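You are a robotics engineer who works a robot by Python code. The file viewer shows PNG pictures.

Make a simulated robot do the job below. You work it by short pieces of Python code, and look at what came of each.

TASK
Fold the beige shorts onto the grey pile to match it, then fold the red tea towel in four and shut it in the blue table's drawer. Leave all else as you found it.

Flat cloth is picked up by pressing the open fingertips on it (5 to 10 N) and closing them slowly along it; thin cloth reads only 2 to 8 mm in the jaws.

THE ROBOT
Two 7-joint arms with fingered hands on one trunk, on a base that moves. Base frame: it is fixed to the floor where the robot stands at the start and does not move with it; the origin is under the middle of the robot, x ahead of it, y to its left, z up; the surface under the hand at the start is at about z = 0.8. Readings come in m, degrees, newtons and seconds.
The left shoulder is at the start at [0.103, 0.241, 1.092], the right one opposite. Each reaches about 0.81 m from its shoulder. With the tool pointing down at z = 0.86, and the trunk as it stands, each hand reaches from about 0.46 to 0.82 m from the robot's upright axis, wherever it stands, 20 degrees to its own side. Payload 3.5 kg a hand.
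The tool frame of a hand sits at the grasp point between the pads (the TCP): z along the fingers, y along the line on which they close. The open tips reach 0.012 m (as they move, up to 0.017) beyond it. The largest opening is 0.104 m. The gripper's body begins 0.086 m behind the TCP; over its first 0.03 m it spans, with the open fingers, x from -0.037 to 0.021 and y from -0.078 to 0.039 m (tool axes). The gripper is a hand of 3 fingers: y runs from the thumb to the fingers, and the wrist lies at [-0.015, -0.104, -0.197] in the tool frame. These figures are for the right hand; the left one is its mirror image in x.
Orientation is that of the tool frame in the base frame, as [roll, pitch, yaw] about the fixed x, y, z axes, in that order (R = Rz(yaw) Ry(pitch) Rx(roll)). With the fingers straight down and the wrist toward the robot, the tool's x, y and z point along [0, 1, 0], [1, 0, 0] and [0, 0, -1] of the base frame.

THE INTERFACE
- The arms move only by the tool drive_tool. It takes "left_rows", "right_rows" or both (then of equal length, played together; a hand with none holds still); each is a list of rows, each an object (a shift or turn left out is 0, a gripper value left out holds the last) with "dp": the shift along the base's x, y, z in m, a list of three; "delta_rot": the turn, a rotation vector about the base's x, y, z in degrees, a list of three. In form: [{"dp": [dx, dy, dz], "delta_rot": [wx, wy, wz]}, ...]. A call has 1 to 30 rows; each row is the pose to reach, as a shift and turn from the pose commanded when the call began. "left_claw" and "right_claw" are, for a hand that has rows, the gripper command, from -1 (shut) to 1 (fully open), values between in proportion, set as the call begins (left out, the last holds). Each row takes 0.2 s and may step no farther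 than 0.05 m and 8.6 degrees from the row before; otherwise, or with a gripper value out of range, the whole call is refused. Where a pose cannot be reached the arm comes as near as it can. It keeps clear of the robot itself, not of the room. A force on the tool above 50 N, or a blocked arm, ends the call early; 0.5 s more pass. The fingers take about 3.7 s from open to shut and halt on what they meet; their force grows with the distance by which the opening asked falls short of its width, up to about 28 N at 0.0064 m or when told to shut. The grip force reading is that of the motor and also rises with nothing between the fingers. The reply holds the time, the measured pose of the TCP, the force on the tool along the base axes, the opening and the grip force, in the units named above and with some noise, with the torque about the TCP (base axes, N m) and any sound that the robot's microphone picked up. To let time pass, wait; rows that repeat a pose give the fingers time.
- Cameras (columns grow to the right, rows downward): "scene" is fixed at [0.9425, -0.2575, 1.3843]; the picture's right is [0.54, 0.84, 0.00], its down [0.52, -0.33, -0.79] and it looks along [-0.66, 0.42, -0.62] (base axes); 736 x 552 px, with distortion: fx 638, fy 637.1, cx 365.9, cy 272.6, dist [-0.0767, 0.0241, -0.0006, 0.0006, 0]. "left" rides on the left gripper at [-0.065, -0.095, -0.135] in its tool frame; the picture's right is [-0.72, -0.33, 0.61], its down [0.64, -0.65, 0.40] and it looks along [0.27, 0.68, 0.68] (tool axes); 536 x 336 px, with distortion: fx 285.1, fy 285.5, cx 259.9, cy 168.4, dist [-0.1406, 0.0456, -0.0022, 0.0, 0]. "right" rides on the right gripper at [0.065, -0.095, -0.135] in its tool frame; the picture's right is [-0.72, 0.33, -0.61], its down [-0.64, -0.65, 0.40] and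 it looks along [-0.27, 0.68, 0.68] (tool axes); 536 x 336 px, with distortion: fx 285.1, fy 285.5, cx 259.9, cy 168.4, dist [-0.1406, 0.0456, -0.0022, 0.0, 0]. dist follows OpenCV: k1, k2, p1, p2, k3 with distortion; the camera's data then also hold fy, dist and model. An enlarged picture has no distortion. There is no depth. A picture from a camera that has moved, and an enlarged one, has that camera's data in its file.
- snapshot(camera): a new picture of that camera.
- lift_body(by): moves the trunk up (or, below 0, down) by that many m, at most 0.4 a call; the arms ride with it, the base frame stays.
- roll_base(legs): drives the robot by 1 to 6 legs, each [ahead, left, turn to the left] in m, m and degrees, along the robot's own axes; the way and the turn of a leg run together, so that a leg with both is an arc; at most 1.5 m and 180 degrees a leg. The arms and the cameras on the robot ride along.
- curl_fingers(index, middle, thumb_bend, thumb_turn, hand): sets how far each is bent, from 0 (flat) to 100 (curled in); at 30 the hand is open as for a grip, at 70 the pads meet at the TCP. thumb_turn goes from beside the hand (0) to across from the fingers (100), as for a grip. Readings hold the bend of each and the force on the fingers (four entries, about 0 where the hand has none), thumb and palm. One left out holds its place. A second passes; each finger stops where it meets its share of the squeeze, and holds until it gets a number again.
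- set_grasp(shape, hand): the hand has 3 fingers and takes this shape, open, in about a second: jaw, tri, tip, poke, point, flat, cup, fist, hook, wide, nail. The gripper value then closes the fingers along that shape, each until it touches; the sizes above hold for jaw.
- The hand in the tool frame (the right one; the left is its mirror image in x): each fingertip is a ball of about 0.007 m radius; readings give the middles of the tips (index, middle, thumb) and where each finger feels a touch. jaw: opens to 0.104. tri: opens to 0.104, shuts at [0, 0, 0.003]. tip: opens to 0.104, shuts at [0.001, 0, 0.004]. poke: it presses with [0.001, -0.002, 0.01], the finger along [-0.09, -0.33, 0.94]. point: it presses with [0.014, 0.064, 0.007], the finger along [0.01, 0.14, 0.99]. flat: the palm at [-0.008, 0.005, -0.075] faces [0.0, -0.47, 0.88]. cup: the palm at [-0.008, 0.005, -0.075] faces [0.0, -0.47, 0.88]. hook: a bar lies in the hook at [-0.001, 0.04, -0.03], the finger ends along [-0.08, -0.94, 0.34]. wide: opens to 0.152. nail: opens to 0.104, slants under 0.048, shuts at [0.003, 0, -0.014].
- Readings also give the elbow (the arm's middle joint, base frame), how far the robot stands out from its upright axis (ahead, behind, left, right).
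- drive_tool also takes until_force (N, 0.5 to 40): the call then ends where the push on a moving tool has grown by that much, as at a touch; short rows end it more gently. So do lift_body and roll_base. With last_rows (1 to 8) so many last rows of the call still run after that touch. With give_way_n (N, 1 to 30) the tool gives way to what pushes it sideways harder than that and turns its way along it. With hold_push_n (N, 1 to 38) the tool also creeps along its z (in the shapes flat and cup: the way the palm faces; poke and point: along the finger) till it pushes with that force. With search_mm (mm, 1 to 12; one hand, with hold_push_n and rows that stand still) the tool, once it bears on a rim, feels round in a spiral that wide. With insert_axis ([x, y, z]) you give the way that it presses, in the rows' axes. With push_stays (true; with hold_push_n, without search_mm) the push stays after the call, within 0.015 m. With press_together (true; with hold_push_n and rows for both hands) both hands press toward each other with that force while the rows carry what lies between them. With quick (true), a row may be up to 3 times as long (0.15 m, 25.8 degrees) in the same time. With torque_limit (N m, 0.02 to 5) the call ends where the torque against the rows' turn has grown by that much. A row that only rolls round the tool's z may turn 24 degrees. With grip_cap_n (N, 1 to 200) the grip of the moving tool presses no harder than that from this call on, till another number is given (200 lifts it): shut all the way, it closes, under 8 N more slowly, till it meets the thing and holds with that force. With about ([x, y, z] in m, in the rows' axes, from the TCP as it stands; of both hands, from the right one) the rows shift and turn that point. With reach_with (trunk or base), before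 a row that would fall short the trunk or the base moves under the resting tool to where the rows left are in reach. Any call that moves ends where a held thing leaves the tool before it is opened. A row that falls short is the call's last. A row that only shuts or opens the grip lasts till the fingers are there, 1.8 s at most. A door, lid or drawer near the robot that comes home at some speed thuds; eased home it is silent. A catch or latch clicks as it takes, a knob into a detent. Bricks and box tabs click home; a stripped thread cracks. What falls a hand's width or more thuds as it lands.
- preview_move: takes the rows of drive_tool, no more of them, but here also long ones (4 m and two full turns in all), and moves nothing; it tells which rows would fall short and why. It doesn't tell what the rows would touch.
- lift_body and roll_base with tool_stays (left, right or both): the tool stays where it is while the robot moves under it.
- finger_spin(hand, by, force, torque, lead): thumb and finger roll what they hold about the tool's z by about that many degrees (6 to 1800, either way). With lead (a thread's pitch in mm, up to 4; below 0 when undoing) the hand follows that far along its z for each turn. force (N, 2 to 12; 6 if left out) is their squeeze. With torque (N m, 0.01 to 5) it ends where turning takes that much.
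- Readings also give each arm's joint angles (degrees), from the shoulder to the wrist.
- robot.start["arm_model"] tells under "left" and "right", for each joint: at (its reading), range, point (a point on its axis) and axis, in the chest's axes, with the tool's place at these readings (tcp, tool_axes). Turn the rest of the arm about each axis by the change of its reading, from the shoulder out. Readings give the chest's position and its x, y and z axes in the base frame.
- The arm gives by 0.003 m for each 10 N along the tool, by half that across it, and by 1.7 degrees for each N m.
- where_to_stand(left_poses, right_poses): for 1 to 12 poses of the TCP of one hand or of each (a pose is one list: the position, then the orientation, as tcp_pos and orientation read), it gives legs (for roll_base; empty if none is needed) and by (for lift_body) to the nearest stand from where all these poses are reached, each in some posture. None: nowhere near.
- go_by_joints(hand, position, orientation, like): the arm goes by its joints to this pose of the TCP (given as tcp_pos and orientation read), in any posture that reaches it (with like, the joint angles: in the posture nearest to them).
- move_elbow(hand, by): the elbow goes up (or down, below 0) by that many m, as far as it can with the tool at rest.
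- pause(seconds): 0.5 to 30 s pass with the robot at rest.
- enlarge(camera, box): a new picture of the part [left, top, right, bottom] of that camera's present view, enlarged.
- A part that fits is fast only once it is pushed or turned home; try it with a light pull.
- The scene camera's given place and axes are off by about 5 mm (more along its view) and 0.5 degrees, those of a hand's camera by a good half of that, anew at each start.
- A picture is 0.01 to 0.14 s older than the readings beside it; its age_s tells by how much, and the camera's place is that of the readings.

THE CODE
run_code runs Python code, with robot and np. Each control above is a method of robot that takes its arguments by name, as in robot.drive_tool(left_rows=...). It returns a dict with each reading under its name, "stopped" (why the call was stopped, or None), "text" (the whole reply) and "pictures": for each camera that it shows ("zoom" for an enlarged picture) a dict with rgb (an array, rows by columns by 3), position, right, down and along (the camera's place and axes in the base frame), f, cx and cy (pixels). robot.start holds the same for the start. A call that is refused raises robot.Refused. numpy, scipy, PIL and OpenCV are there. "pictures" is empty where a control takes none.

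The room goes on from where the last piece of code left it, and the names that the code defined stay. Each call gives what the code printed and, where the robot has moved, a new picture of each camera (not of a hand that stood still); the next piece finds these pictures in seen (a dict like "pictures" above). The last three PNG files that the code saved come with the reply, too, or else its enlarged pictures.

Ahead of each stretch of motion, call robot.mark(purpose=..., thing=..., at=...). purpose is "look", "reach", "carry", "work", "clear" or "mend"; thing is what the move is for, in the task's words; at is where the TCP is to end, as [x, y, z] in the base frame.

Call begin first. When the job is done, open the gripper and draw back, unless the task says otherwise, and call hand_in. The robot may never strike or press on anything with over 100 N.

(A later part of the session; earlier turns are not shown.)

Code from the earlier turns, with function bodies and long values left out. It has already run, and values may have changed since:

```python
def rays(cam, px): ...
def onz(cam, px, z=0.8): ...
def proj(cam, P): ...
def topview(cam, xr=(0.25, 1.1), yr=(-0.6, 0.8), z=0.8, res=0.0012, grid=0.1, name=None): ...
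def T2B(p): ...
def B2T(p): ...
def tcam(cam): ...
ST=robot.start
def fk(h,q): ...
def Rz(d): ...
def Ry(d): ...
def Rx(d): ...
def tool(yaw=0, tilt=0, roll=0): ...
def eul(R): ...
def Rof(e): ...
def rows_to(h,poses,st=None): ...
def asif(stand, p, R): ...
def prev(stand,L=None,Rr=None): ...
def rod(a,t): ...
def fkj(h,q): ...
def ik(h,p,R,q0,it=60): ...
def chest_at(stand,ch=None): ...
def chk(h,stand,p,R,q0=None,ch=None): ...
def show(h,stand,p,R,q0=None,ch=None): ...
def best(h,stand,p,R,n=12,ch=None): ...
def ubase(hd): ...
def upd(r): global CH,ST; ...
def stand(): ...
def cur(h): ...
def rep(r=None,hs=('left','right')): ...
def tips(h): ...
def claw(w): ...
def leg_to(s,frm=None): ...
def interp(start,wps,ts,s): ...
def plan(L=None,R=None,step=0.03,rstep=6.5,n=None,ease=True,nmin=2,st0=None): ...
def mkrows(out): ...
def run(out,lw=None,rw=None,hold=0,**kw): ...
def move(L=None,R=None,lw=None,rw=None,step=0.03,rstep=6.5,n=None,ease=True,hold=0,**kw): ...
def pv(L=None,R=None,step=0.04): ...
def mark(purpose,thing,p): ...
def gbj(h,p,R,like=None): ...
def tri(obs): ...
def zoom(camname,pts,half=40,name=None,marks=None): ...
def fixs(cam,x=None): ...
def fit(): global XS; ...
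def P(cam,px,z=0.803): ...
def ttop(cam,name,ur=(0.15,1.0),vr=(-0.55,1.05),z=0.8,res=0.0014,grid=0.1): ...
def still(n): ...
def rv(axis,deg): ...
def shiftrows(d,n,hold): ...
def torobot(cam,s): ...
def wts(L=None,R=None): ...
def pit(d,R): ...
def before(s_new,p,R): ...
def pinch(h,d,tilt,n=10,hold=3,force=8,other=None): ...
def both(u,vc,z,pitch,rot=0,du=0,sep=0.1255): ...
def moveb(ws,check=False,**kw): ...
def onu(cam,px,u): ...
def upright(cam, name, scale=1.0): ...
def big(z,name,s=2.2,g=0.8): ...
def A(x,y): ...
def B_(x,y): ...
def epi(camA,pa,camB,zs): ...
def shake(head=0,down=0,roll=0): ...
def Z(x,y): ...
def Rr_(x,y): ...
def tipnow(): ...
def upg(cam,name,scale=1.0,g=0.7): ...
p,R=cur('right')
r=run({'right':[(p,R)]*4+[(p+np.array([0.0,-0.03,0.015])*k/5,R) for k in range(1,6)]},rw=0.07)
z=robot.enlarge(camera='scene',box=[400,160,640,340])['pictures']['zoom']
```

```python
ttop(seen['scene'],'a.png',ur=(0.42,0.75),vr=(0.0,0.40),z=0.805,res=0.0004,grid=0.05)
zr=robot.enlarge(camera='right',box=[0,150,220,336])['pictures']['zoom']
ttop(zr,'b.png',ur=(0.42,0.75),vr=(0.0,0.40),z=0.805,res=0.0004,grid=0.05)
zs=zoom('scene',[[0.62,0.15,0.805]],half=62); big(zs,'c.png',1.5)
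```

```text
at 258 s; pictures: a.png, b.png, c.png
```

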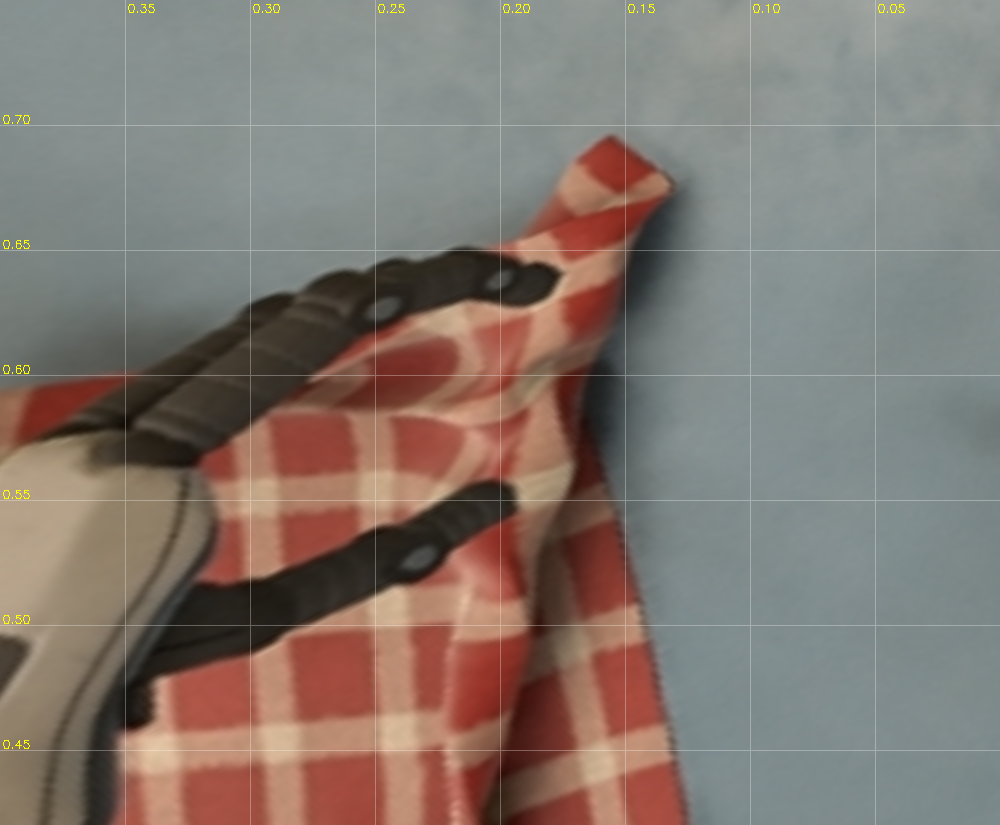

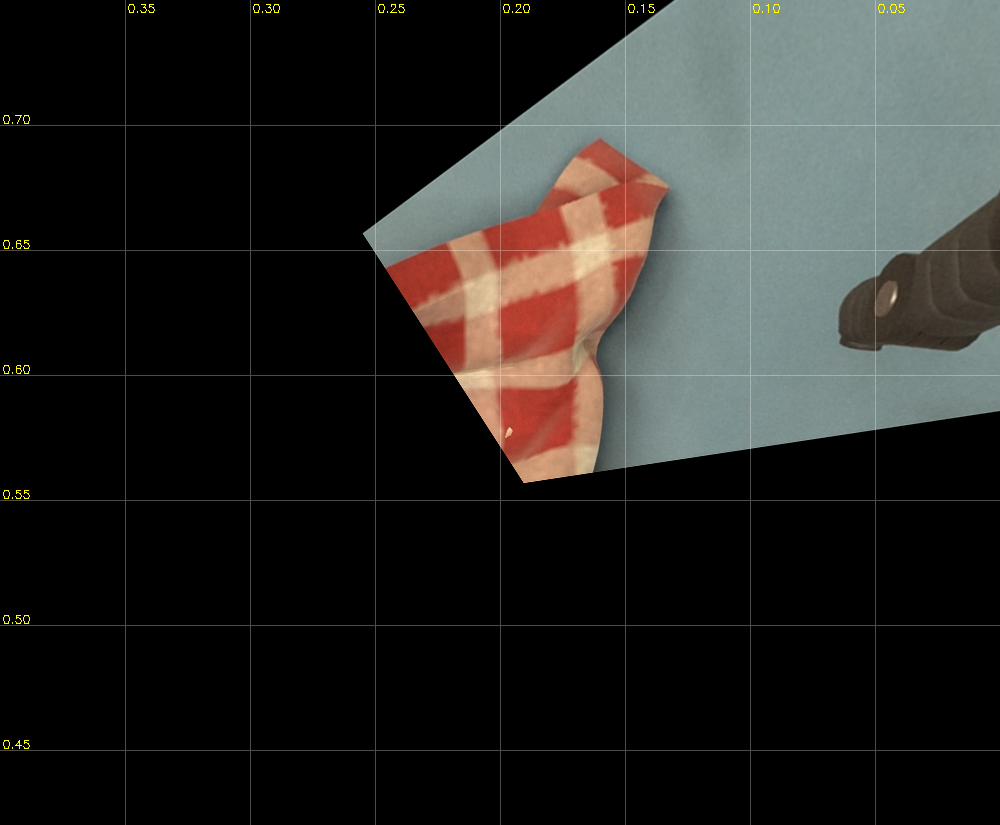

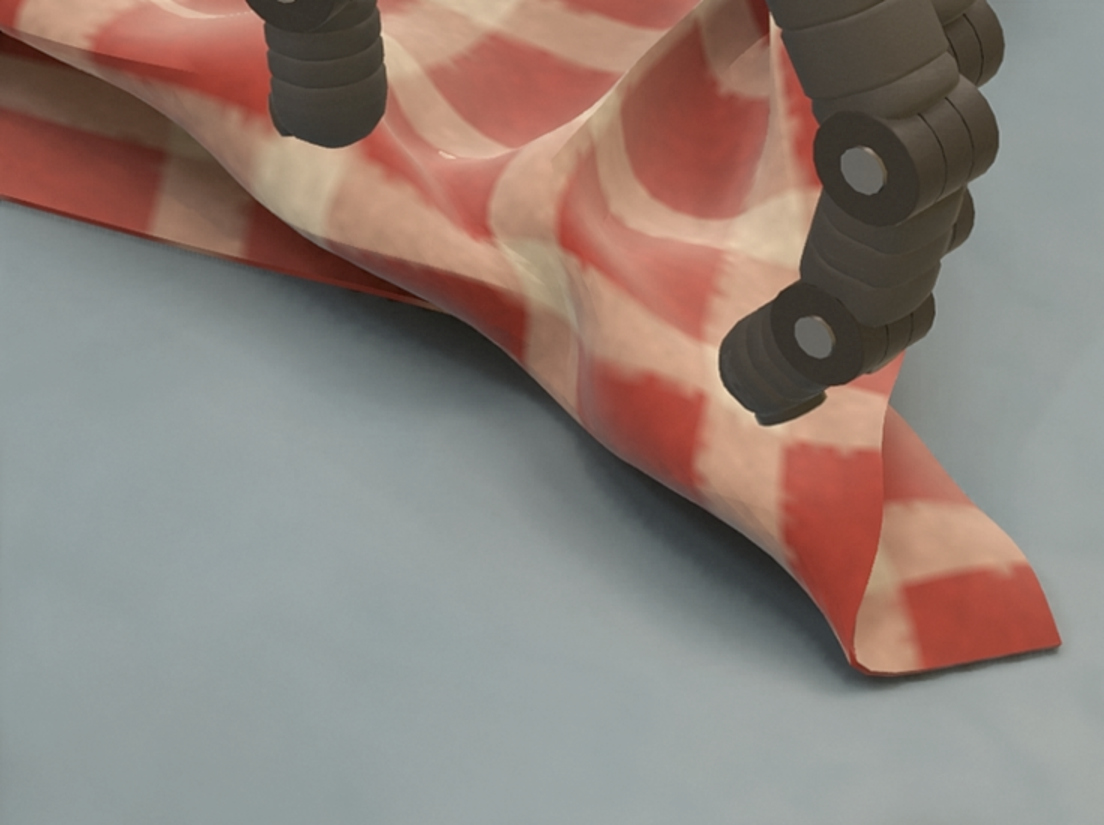

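```python
print(ST['right_fingertips'])
mark('mend','red tea towel',[0.44,0.144,0.817])
pv(R=[([0.52,0.11,0.89],tool(0)),([0.44,0.142,0.84],tool(12,1))])
r=move(R=[([0.52,0.11,0.89],tool(0)),([0.44,0.142,0.84],tool(12,1))],step=0.025)
rep(r,['right']); print(tips('right'))
z=zoom('scene',[[0.47,0.15,0.805]],half=80,marks=[[t[0],t[1],0.803] for t in tips('right')],name='a.png')
cr=robot.snapshot(camera='right')['pictures']['right']
ttop(cr,'b.png',ur=(0.3,0.75),vr=(0.0,0.40),z=0.803,res=0.0005,grid=0.05)
```

```text
[[0.0058, 0.0424, 0.0039], [-0.011, 0.0426, 0.0042], [-0.0004, -0.0433, 0.0033]]
8 every row is in reach
{"right joints allow a turn about the tool's z of": [100.0, -230.0]}
t 260.3 stand (-0.0371, 0.241, 0.8) chest [0.081 0.002 1.1  ]
  right [0.4394 0.1423 0.8397] y [0.98 0.21 0.02] z [ 0.02  0.   -1.  ] F [0.1 0.5 0. ] open 0.071 gf 0.1 q [96, 41, -96, 130, 41, -79, 84]
[[0.4798 0.1567 0.8366]
 [0.4834 0.1403 0.8364]
 [0.3972 0.133  0.8356]]
at 260 s; pictures: scene, right, a.png, b.png
```

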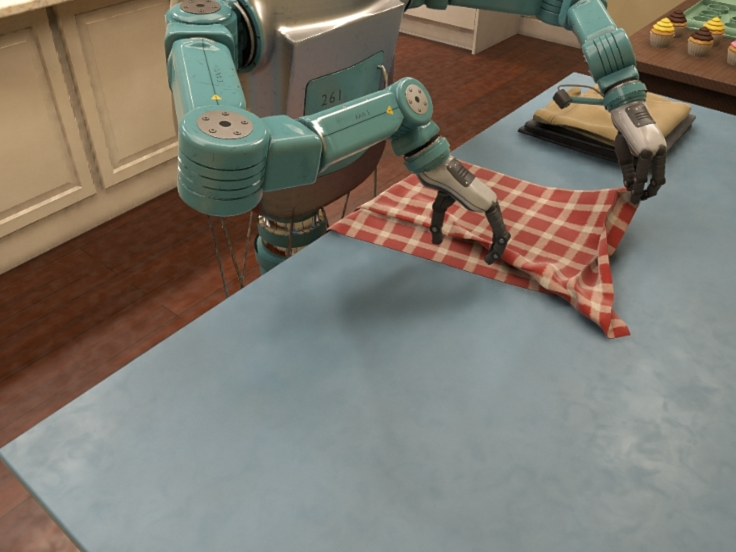

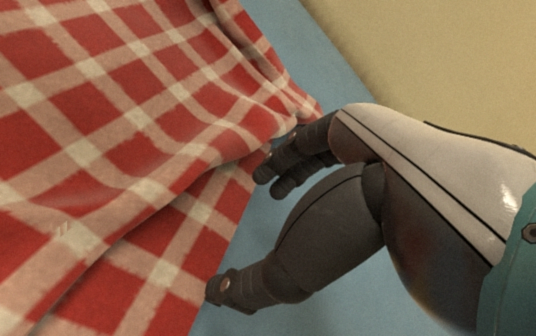

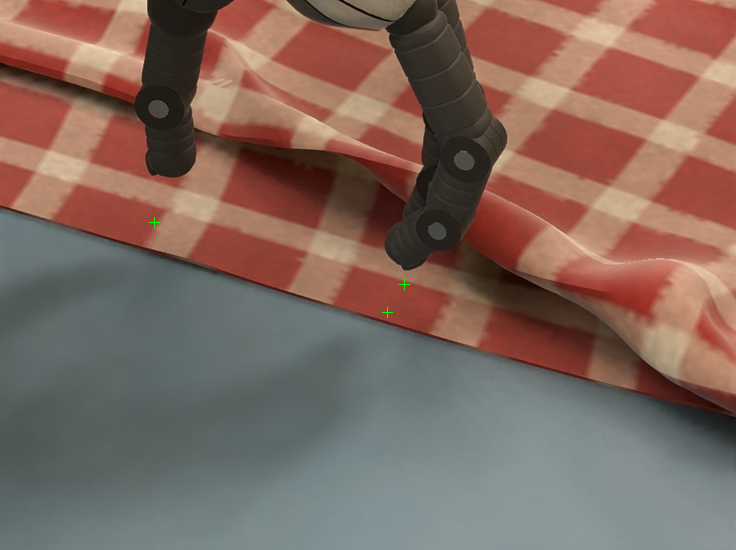

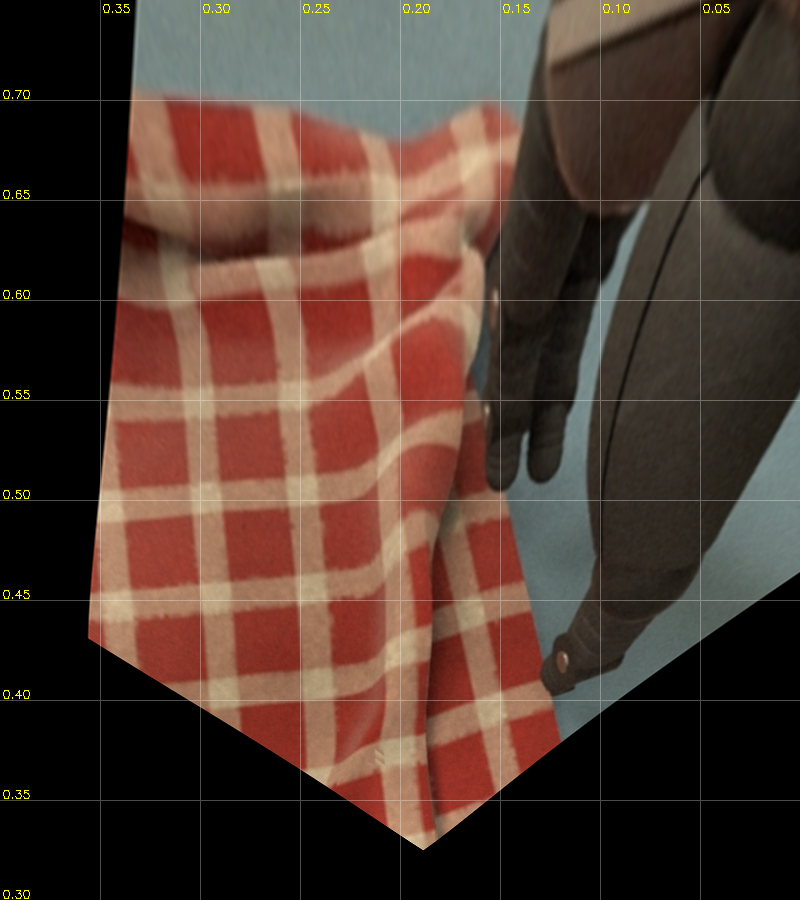

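```python
mark('mend','red tea towel',[0.45,0.072,0.813])
r=move(R=[([0.443,0.149,0.816],tool(12,0.3))],step=0.012,ease=False)
r=upd(robot.drive_tool(right_rows=still(4),hold_push_n=4)); rep(r,['right'])
rows=[]
for i in range(12):
    k=(i+1)/12; k=k*k*(3-2*k)*0.5+k*0.5
    rows.append({'dp':T2B(np.array([0.012,-0.078,0])*k).tolist(),'delta_rot':[0,0,-10*k]})
r=upd(robot.drive_tool(right_rows=rows,hold_push_n=4)); rep(r,['right'])
sc_=robot.snapshot(camera='scene')['pictures']['scene']
ttop(sc_,'a.png',ur=(0.15,0.8),vr=(-0.1,0.65),z=0.803,res=0.0007,grid=0.05)
z=robot.enlarge(camera='scene',box=[400,180,660,375])['pictures']['zoom']; big(z,'b.png',1.6)
```

```text
{'left_mean force': [-0.86, -0.12, 0.78], 'right_mean force': [0.08, 0.2, 1.98], "right joints allow a turn about the tool's z of": [100.0, -230.0]}
t 262.6 stand (-0.0371, 0.241, 0.8) chest [0.08  0.002 1.1  ]
  right [0.4441 0.1489 0.8129] y [0.98 0.21 0.01] z [ 0.01  0.   -1.  ] F [-0.3  0.2  4.4] open 0.071 gf 0.1 q [94, 40, -99, 127, 38, -76, 84]
{"right joints allow a turn about the tool's z of": [100.0, -230.0]}
t 265.4 stand (-0.0371, 0.241, 0.8) chest [0.08  0.002 1.1  ]
  right [0.4554 0.0722 0.8128] y [1.   0.04 0.01] z [ 0.01  0.   -1.  ] F [-0.   2.1  4.1] open 0.0714 gf 0.0 q [93, 52, -97, 129, 37, -76, 85]
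at 266 s; pictures: scene, right, a.png, b.png
```

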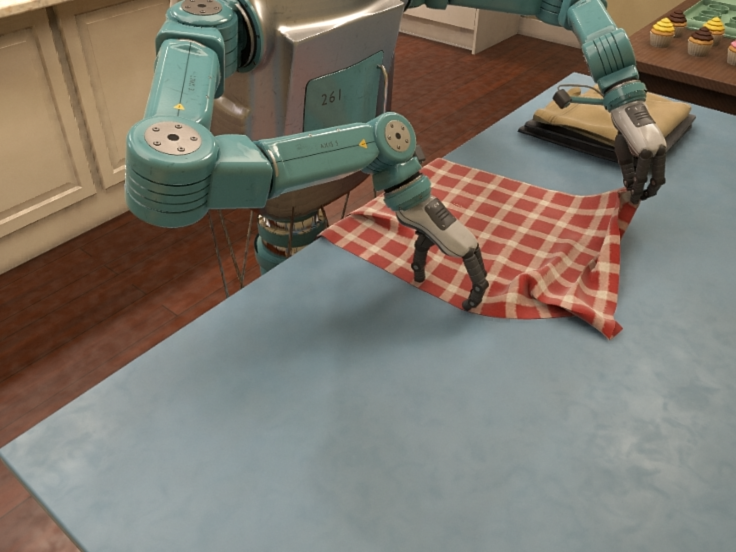

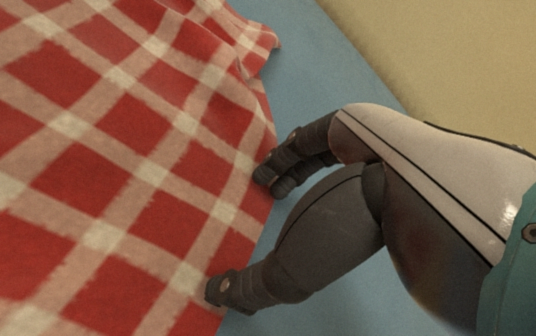

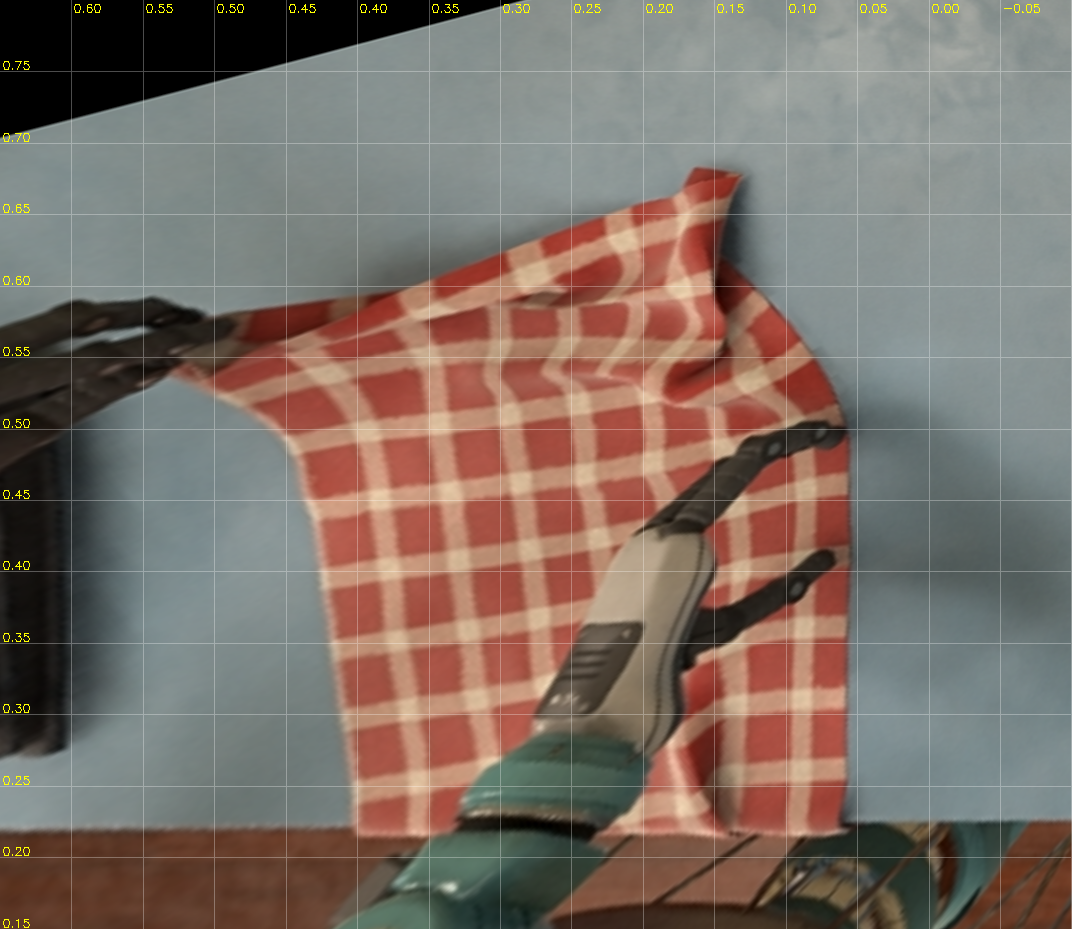

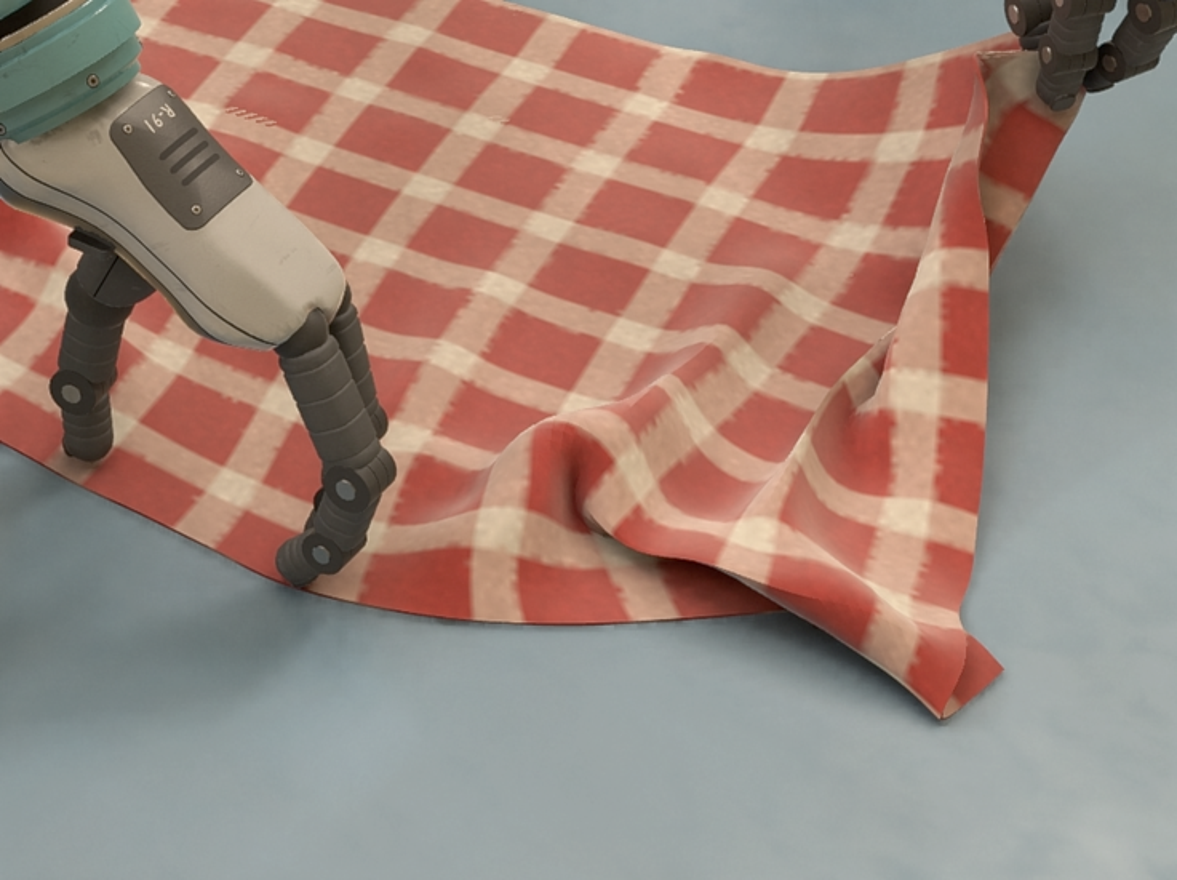

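```python
zr=robot.enlarge(camera='right',box=[150,0,370,138])['pictures']['zoom']
ttop(zr,'b.png',ur=(0.45,0.75),vr=(0.0,0.30),z=0.803,res=0.0004,grid=0.05)
zs=zoom('scene',[[0.60,0.13,0.805]],half=62); big(zs,'c.png',1.5)
ttop(zs,'a.png',ur=(0.45,0.75),vr=(0.0,0.30),z=0.803,res=0.0004,grid=0.05)
```

```text
at 266 s; pictures: b.png, c.png, a.png
```

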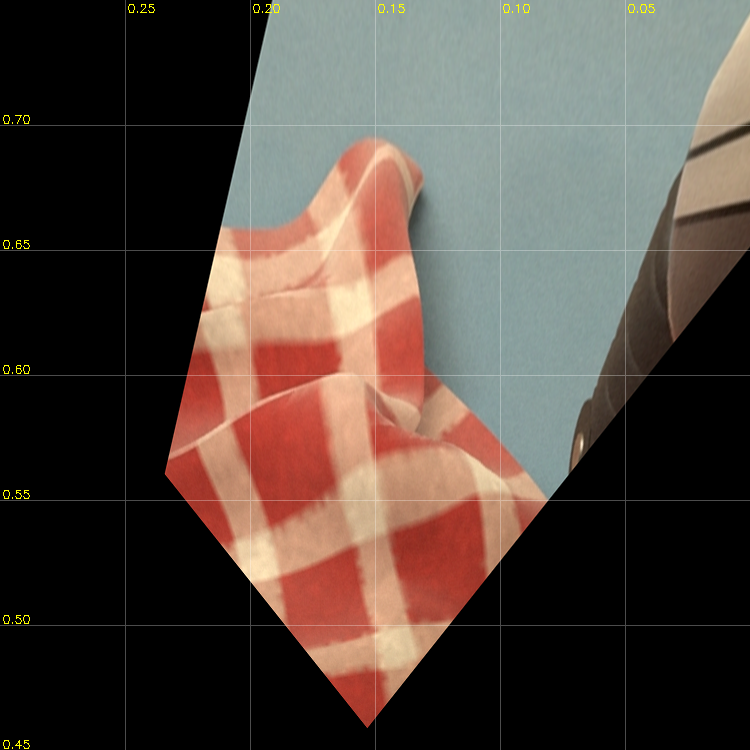

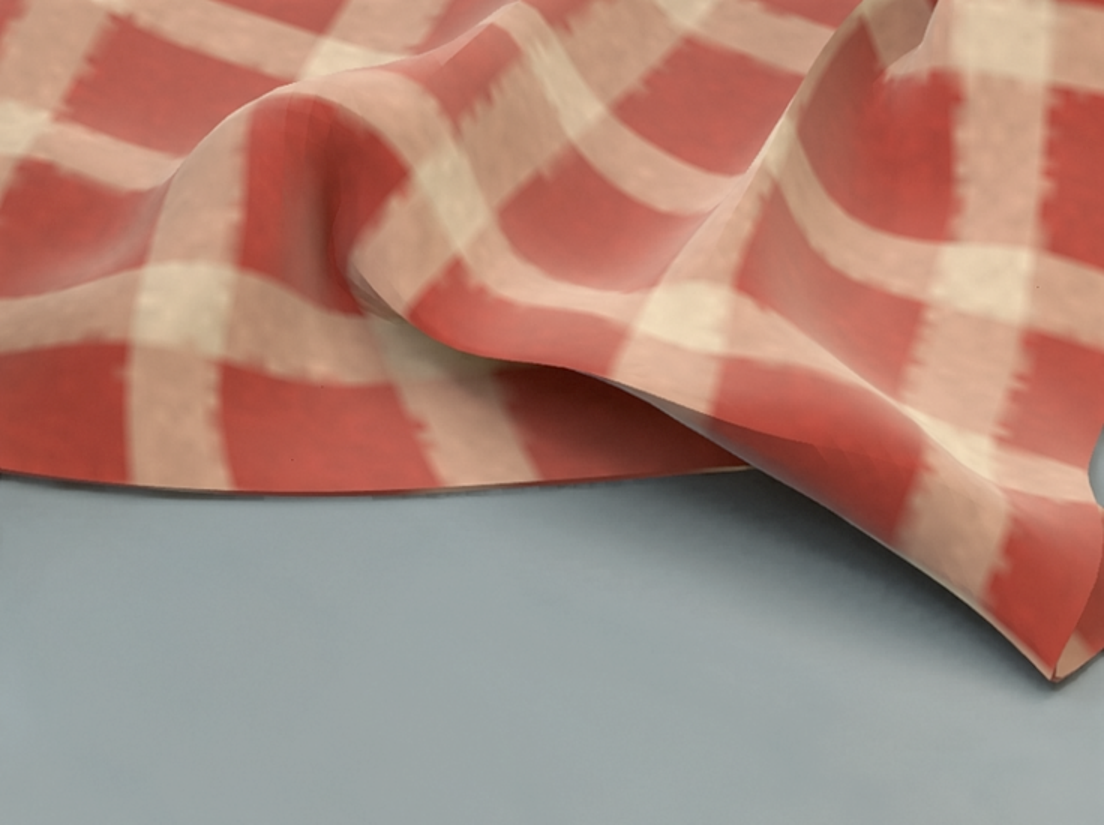

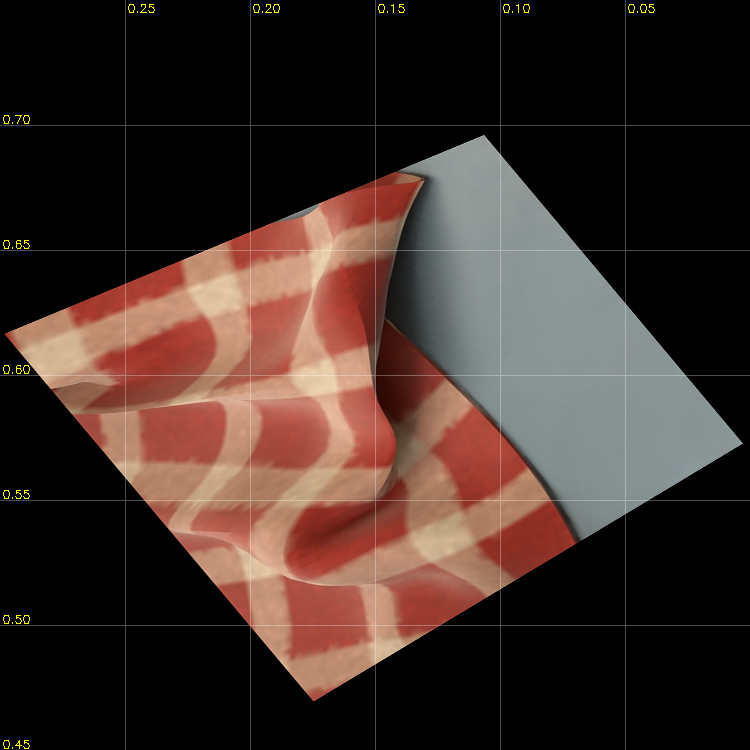

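```python
mark('mend','red tea towel',[0.565,0.04,0.82])
def tcp_for(tipw,R,loc): return np.array(tipw)-R@np.array(loc)
idx=np.array(ST['right_fingertips'][0])
R1=tool(0,-14,0)
p1=tcp_for([0.577,0.117,0.8125],R1,idx); print(p1, (p1+np.array(ST['right_fingertips'])@R1.T))
p0,R0=cur('right')
r=move(R=[(p0+[0.01,0,0.035],tool(0,-4)),(p1+[-0.004,-0.012,0.036],R1),(p1+[0,-0.003,0.014],R1),(p1,R1)],step=0.02)
r=upd(robot.drive_tool(right_rows=still(4),hold_push_n=4)); rep(r,['right']); print(tips('right'))
zs=zoom('scene',[[0.60,0.12,0.805]],half=70); big(zs,'c.png',1.5)
```

```text
[0.5368 0.1112 0.8265] [[0.577  0.117  0.8125]
 [0.5771 0.1002 0.8122]
 [0.494  0.1108 0.8338]]
{'left_mean force': [-0.83, -0.15, 0.79], 'right_mean force': [-0.29, 0.79, 2.76], "right joints allow a turn about the tool's z of": [100.0, -110.0]}
t 269.6 stand (-0.0371, 0.241, 0.8) chest [0.08  0.002 1.101]
  right [0.5363 0.1103 0.8229] y [ 0.97  0.   -0.24] z [-0.24  0.   -0.97] F [0.2 1.7 3.6] open 0.0707 gf 0.0 q [97, 34, -92, 96, 63, -75, 67]
[[0.5765 0.1162 0.809 ]
 [0.5767 0.0994 0.8086]
 [0.4934 0.1098 0.83  ]]
at 270 s; pictures: scene, right, c.png
```

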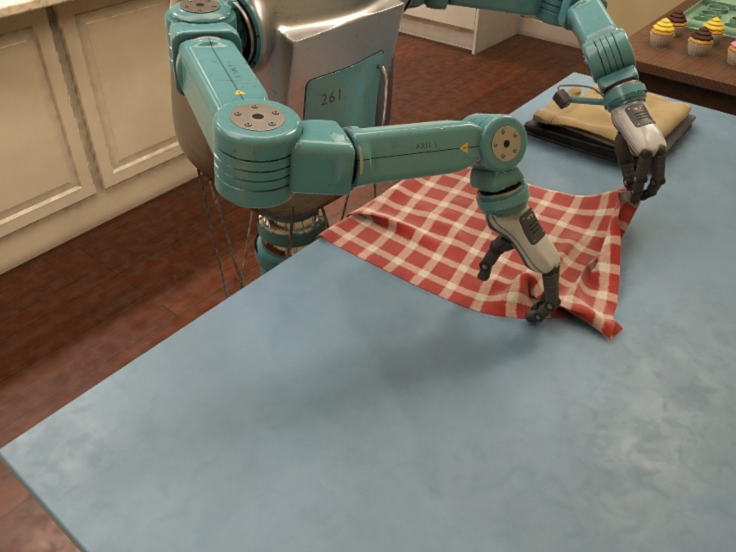

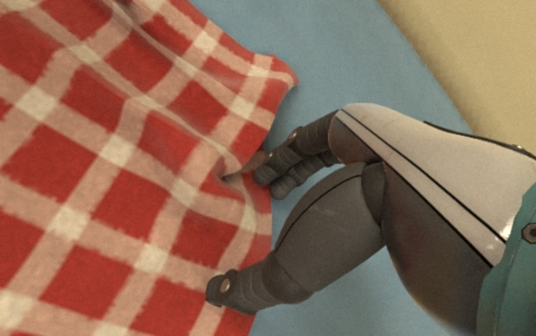

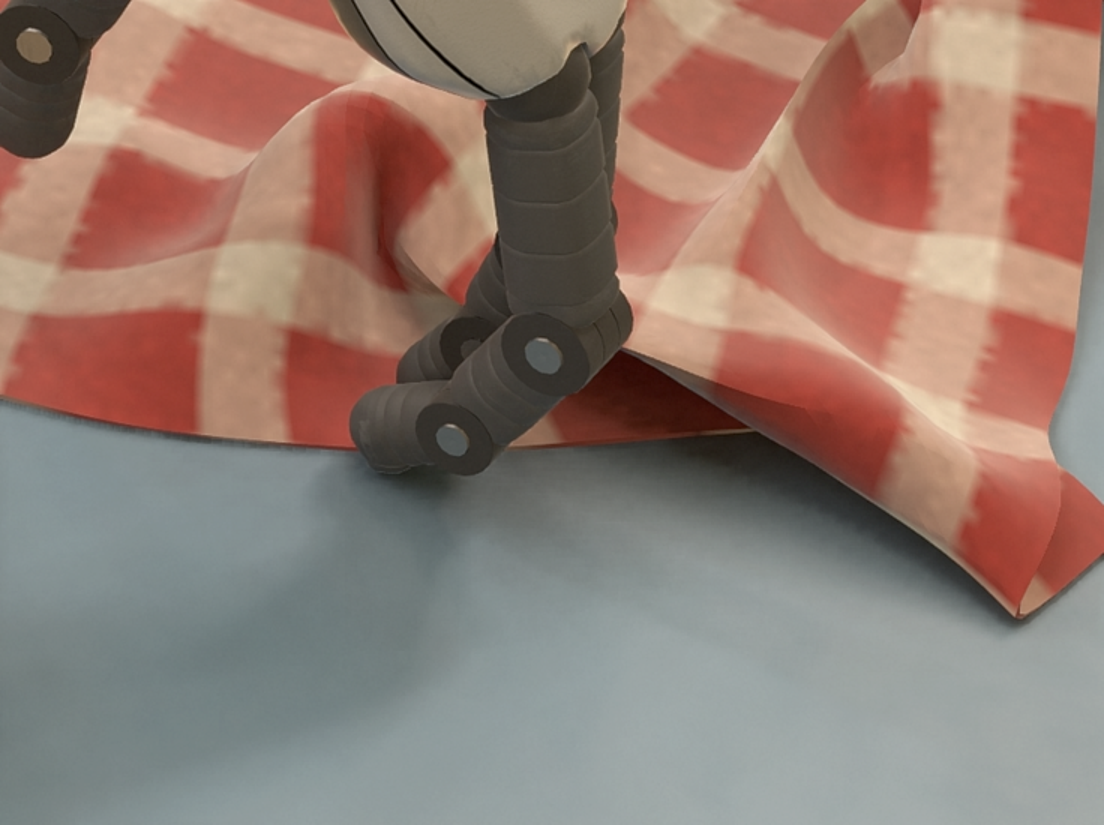

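```python
rows=[]
for i in range(11):
    k=(i+1)/11
    rows.append({'dp':T2B(np.array([0.028*(1-(1-k)**2),-0.072*k,0])).tolist()})
r=upd(robot.drive_tool(right_rows=rows,hold_push_n=4)); rep(r,['right'])
sc_=robot.snapshot(camera='scene')['pictures']['scene']
ttop(sc_,'a.png',ur=(0.15,0.8),vr=(-0.1,0.65),z=0.803,res=0.0007,grid=0.05)
z=robot.enlarge(camera='scene',box=[440,220,680,400])['pictures']['zoom']; big(z,'b.png',1.6)
```

```text
{"right joints allow a turn about the tool's z of": [100.0, -90.0]}
t 272.3 stand (-0.0371, 0.241, 0.8) chest [0.08  0.002 1.101]
  right [0.5643 0.04   0.8231] y [ 0.97  0.01 -0.24] z [-0.24  0.01 -0.97] F [-1.1  3.7  6.1] open 0.0718 gf 0.1 q [96, 42, -90, 91, 66, -70, 54]
at 273 s; pictures: scene, right, a.png, b.png
```

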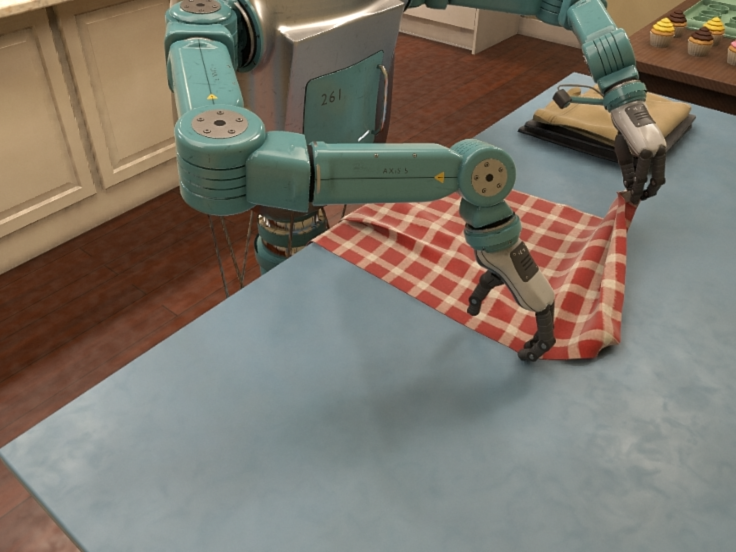

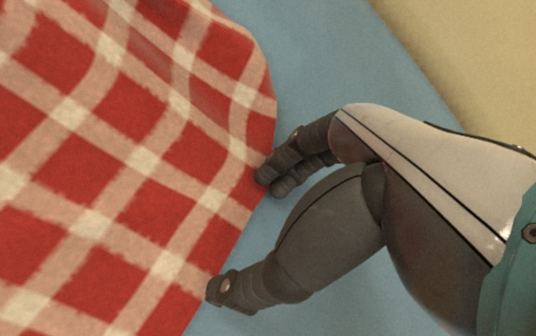

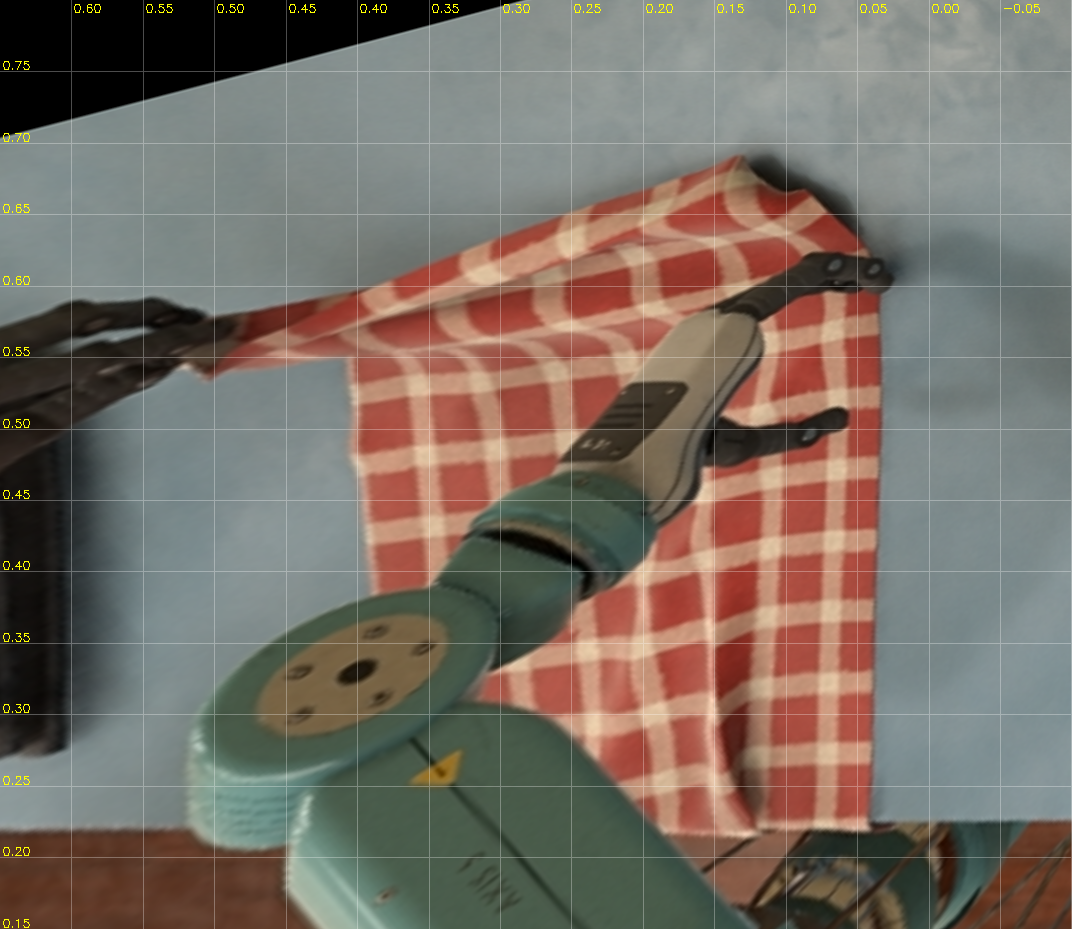

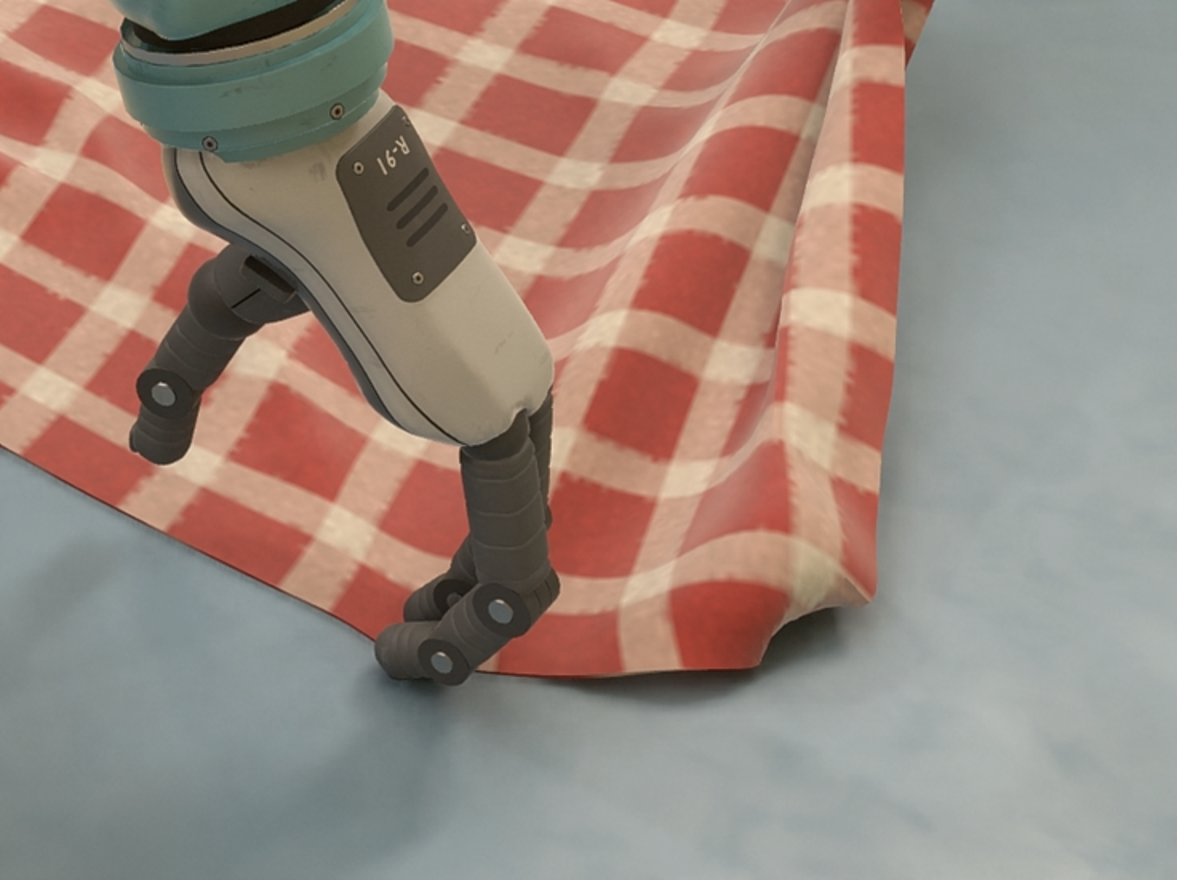

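```python
zr=robot.enlarge(camera='right',box=[150,10,370,148])['pictures']['zoom']; big(zr,'b.png',2.0)
zs=zoom('scene',[[0.645,0.10,0.805]],half=62); big(zs,'c.png',1.5)
```

```text
at 273 s; pictures: b.png, c.png
```

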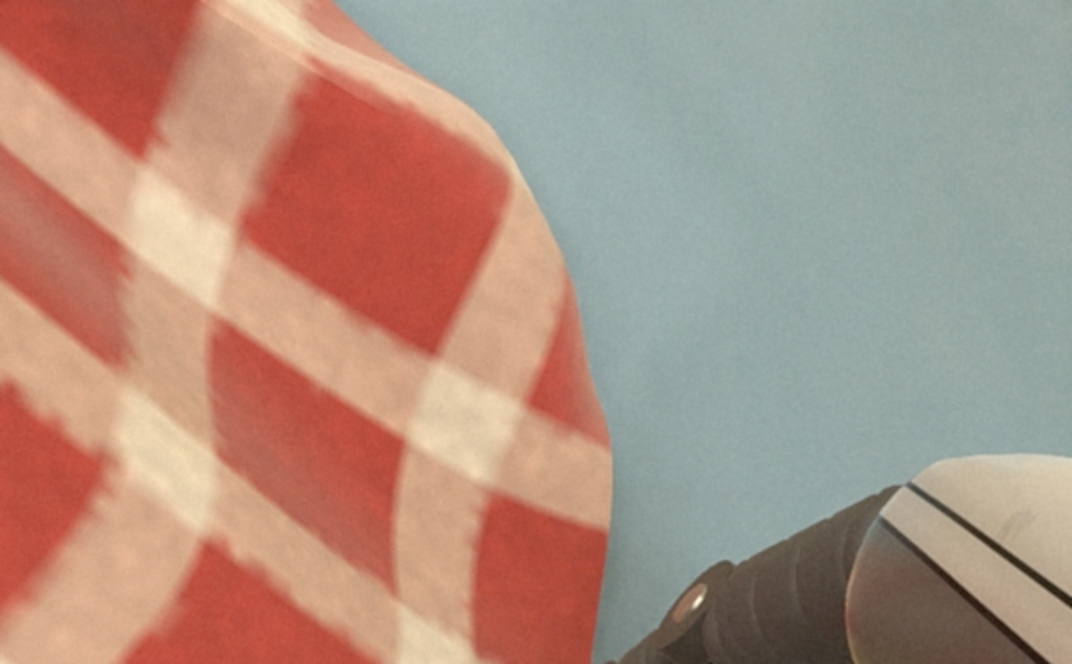

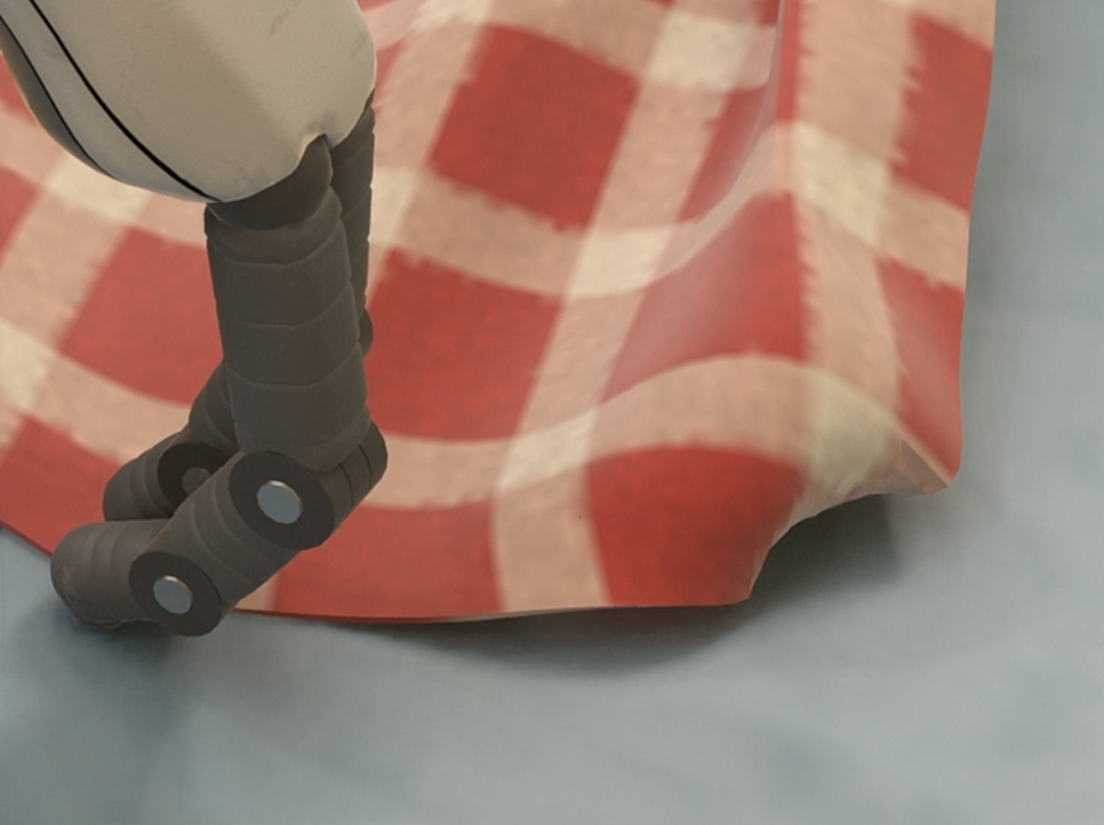

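```python
mark('mend','red tea towel',[0.52,0.03,0.823])
r=upd(robot.drive_tool(right_rows=shiftrows([-0.045,-0.008,0],7,0),hold_push_n=4)); rep(r,['right'])
sc_=robot.snapshot(camera='scene')['pictures']['scene']
ttop(sc_,'a.png',ur=(0.15,0.8),vr=(-0.1,0.65),z=0.803,res=0.0007,grid=0.05)
zr=robot.enlarge(camera='right',box=[150,10,370,148])['pictures']['zoom']; big(zr,'b.png',2.0)
zs=zoom('scene',[[0.63,0.09,0.805]],half=62); big(zs,'c.png',1.5)
```

```text
{"right joints allow a turn about the tool's z of": [130.0, -120.0]}
t 275.1 stand (-0.0371, 0.241, 0.8) chest [0.08  0.002 1.1  ]
  right [0.5193 0.0292 0.8232] y [ 0.97  0.   -0.24] z [-0.24  0.   -0.97] F [0.5 2.1 0.3] open 0.0707 gf 0.0 q [95, 48, -90, 104, 64, -73, 60]
at 276 s; pictures: scene, right, a.png, b.png, c.png
```

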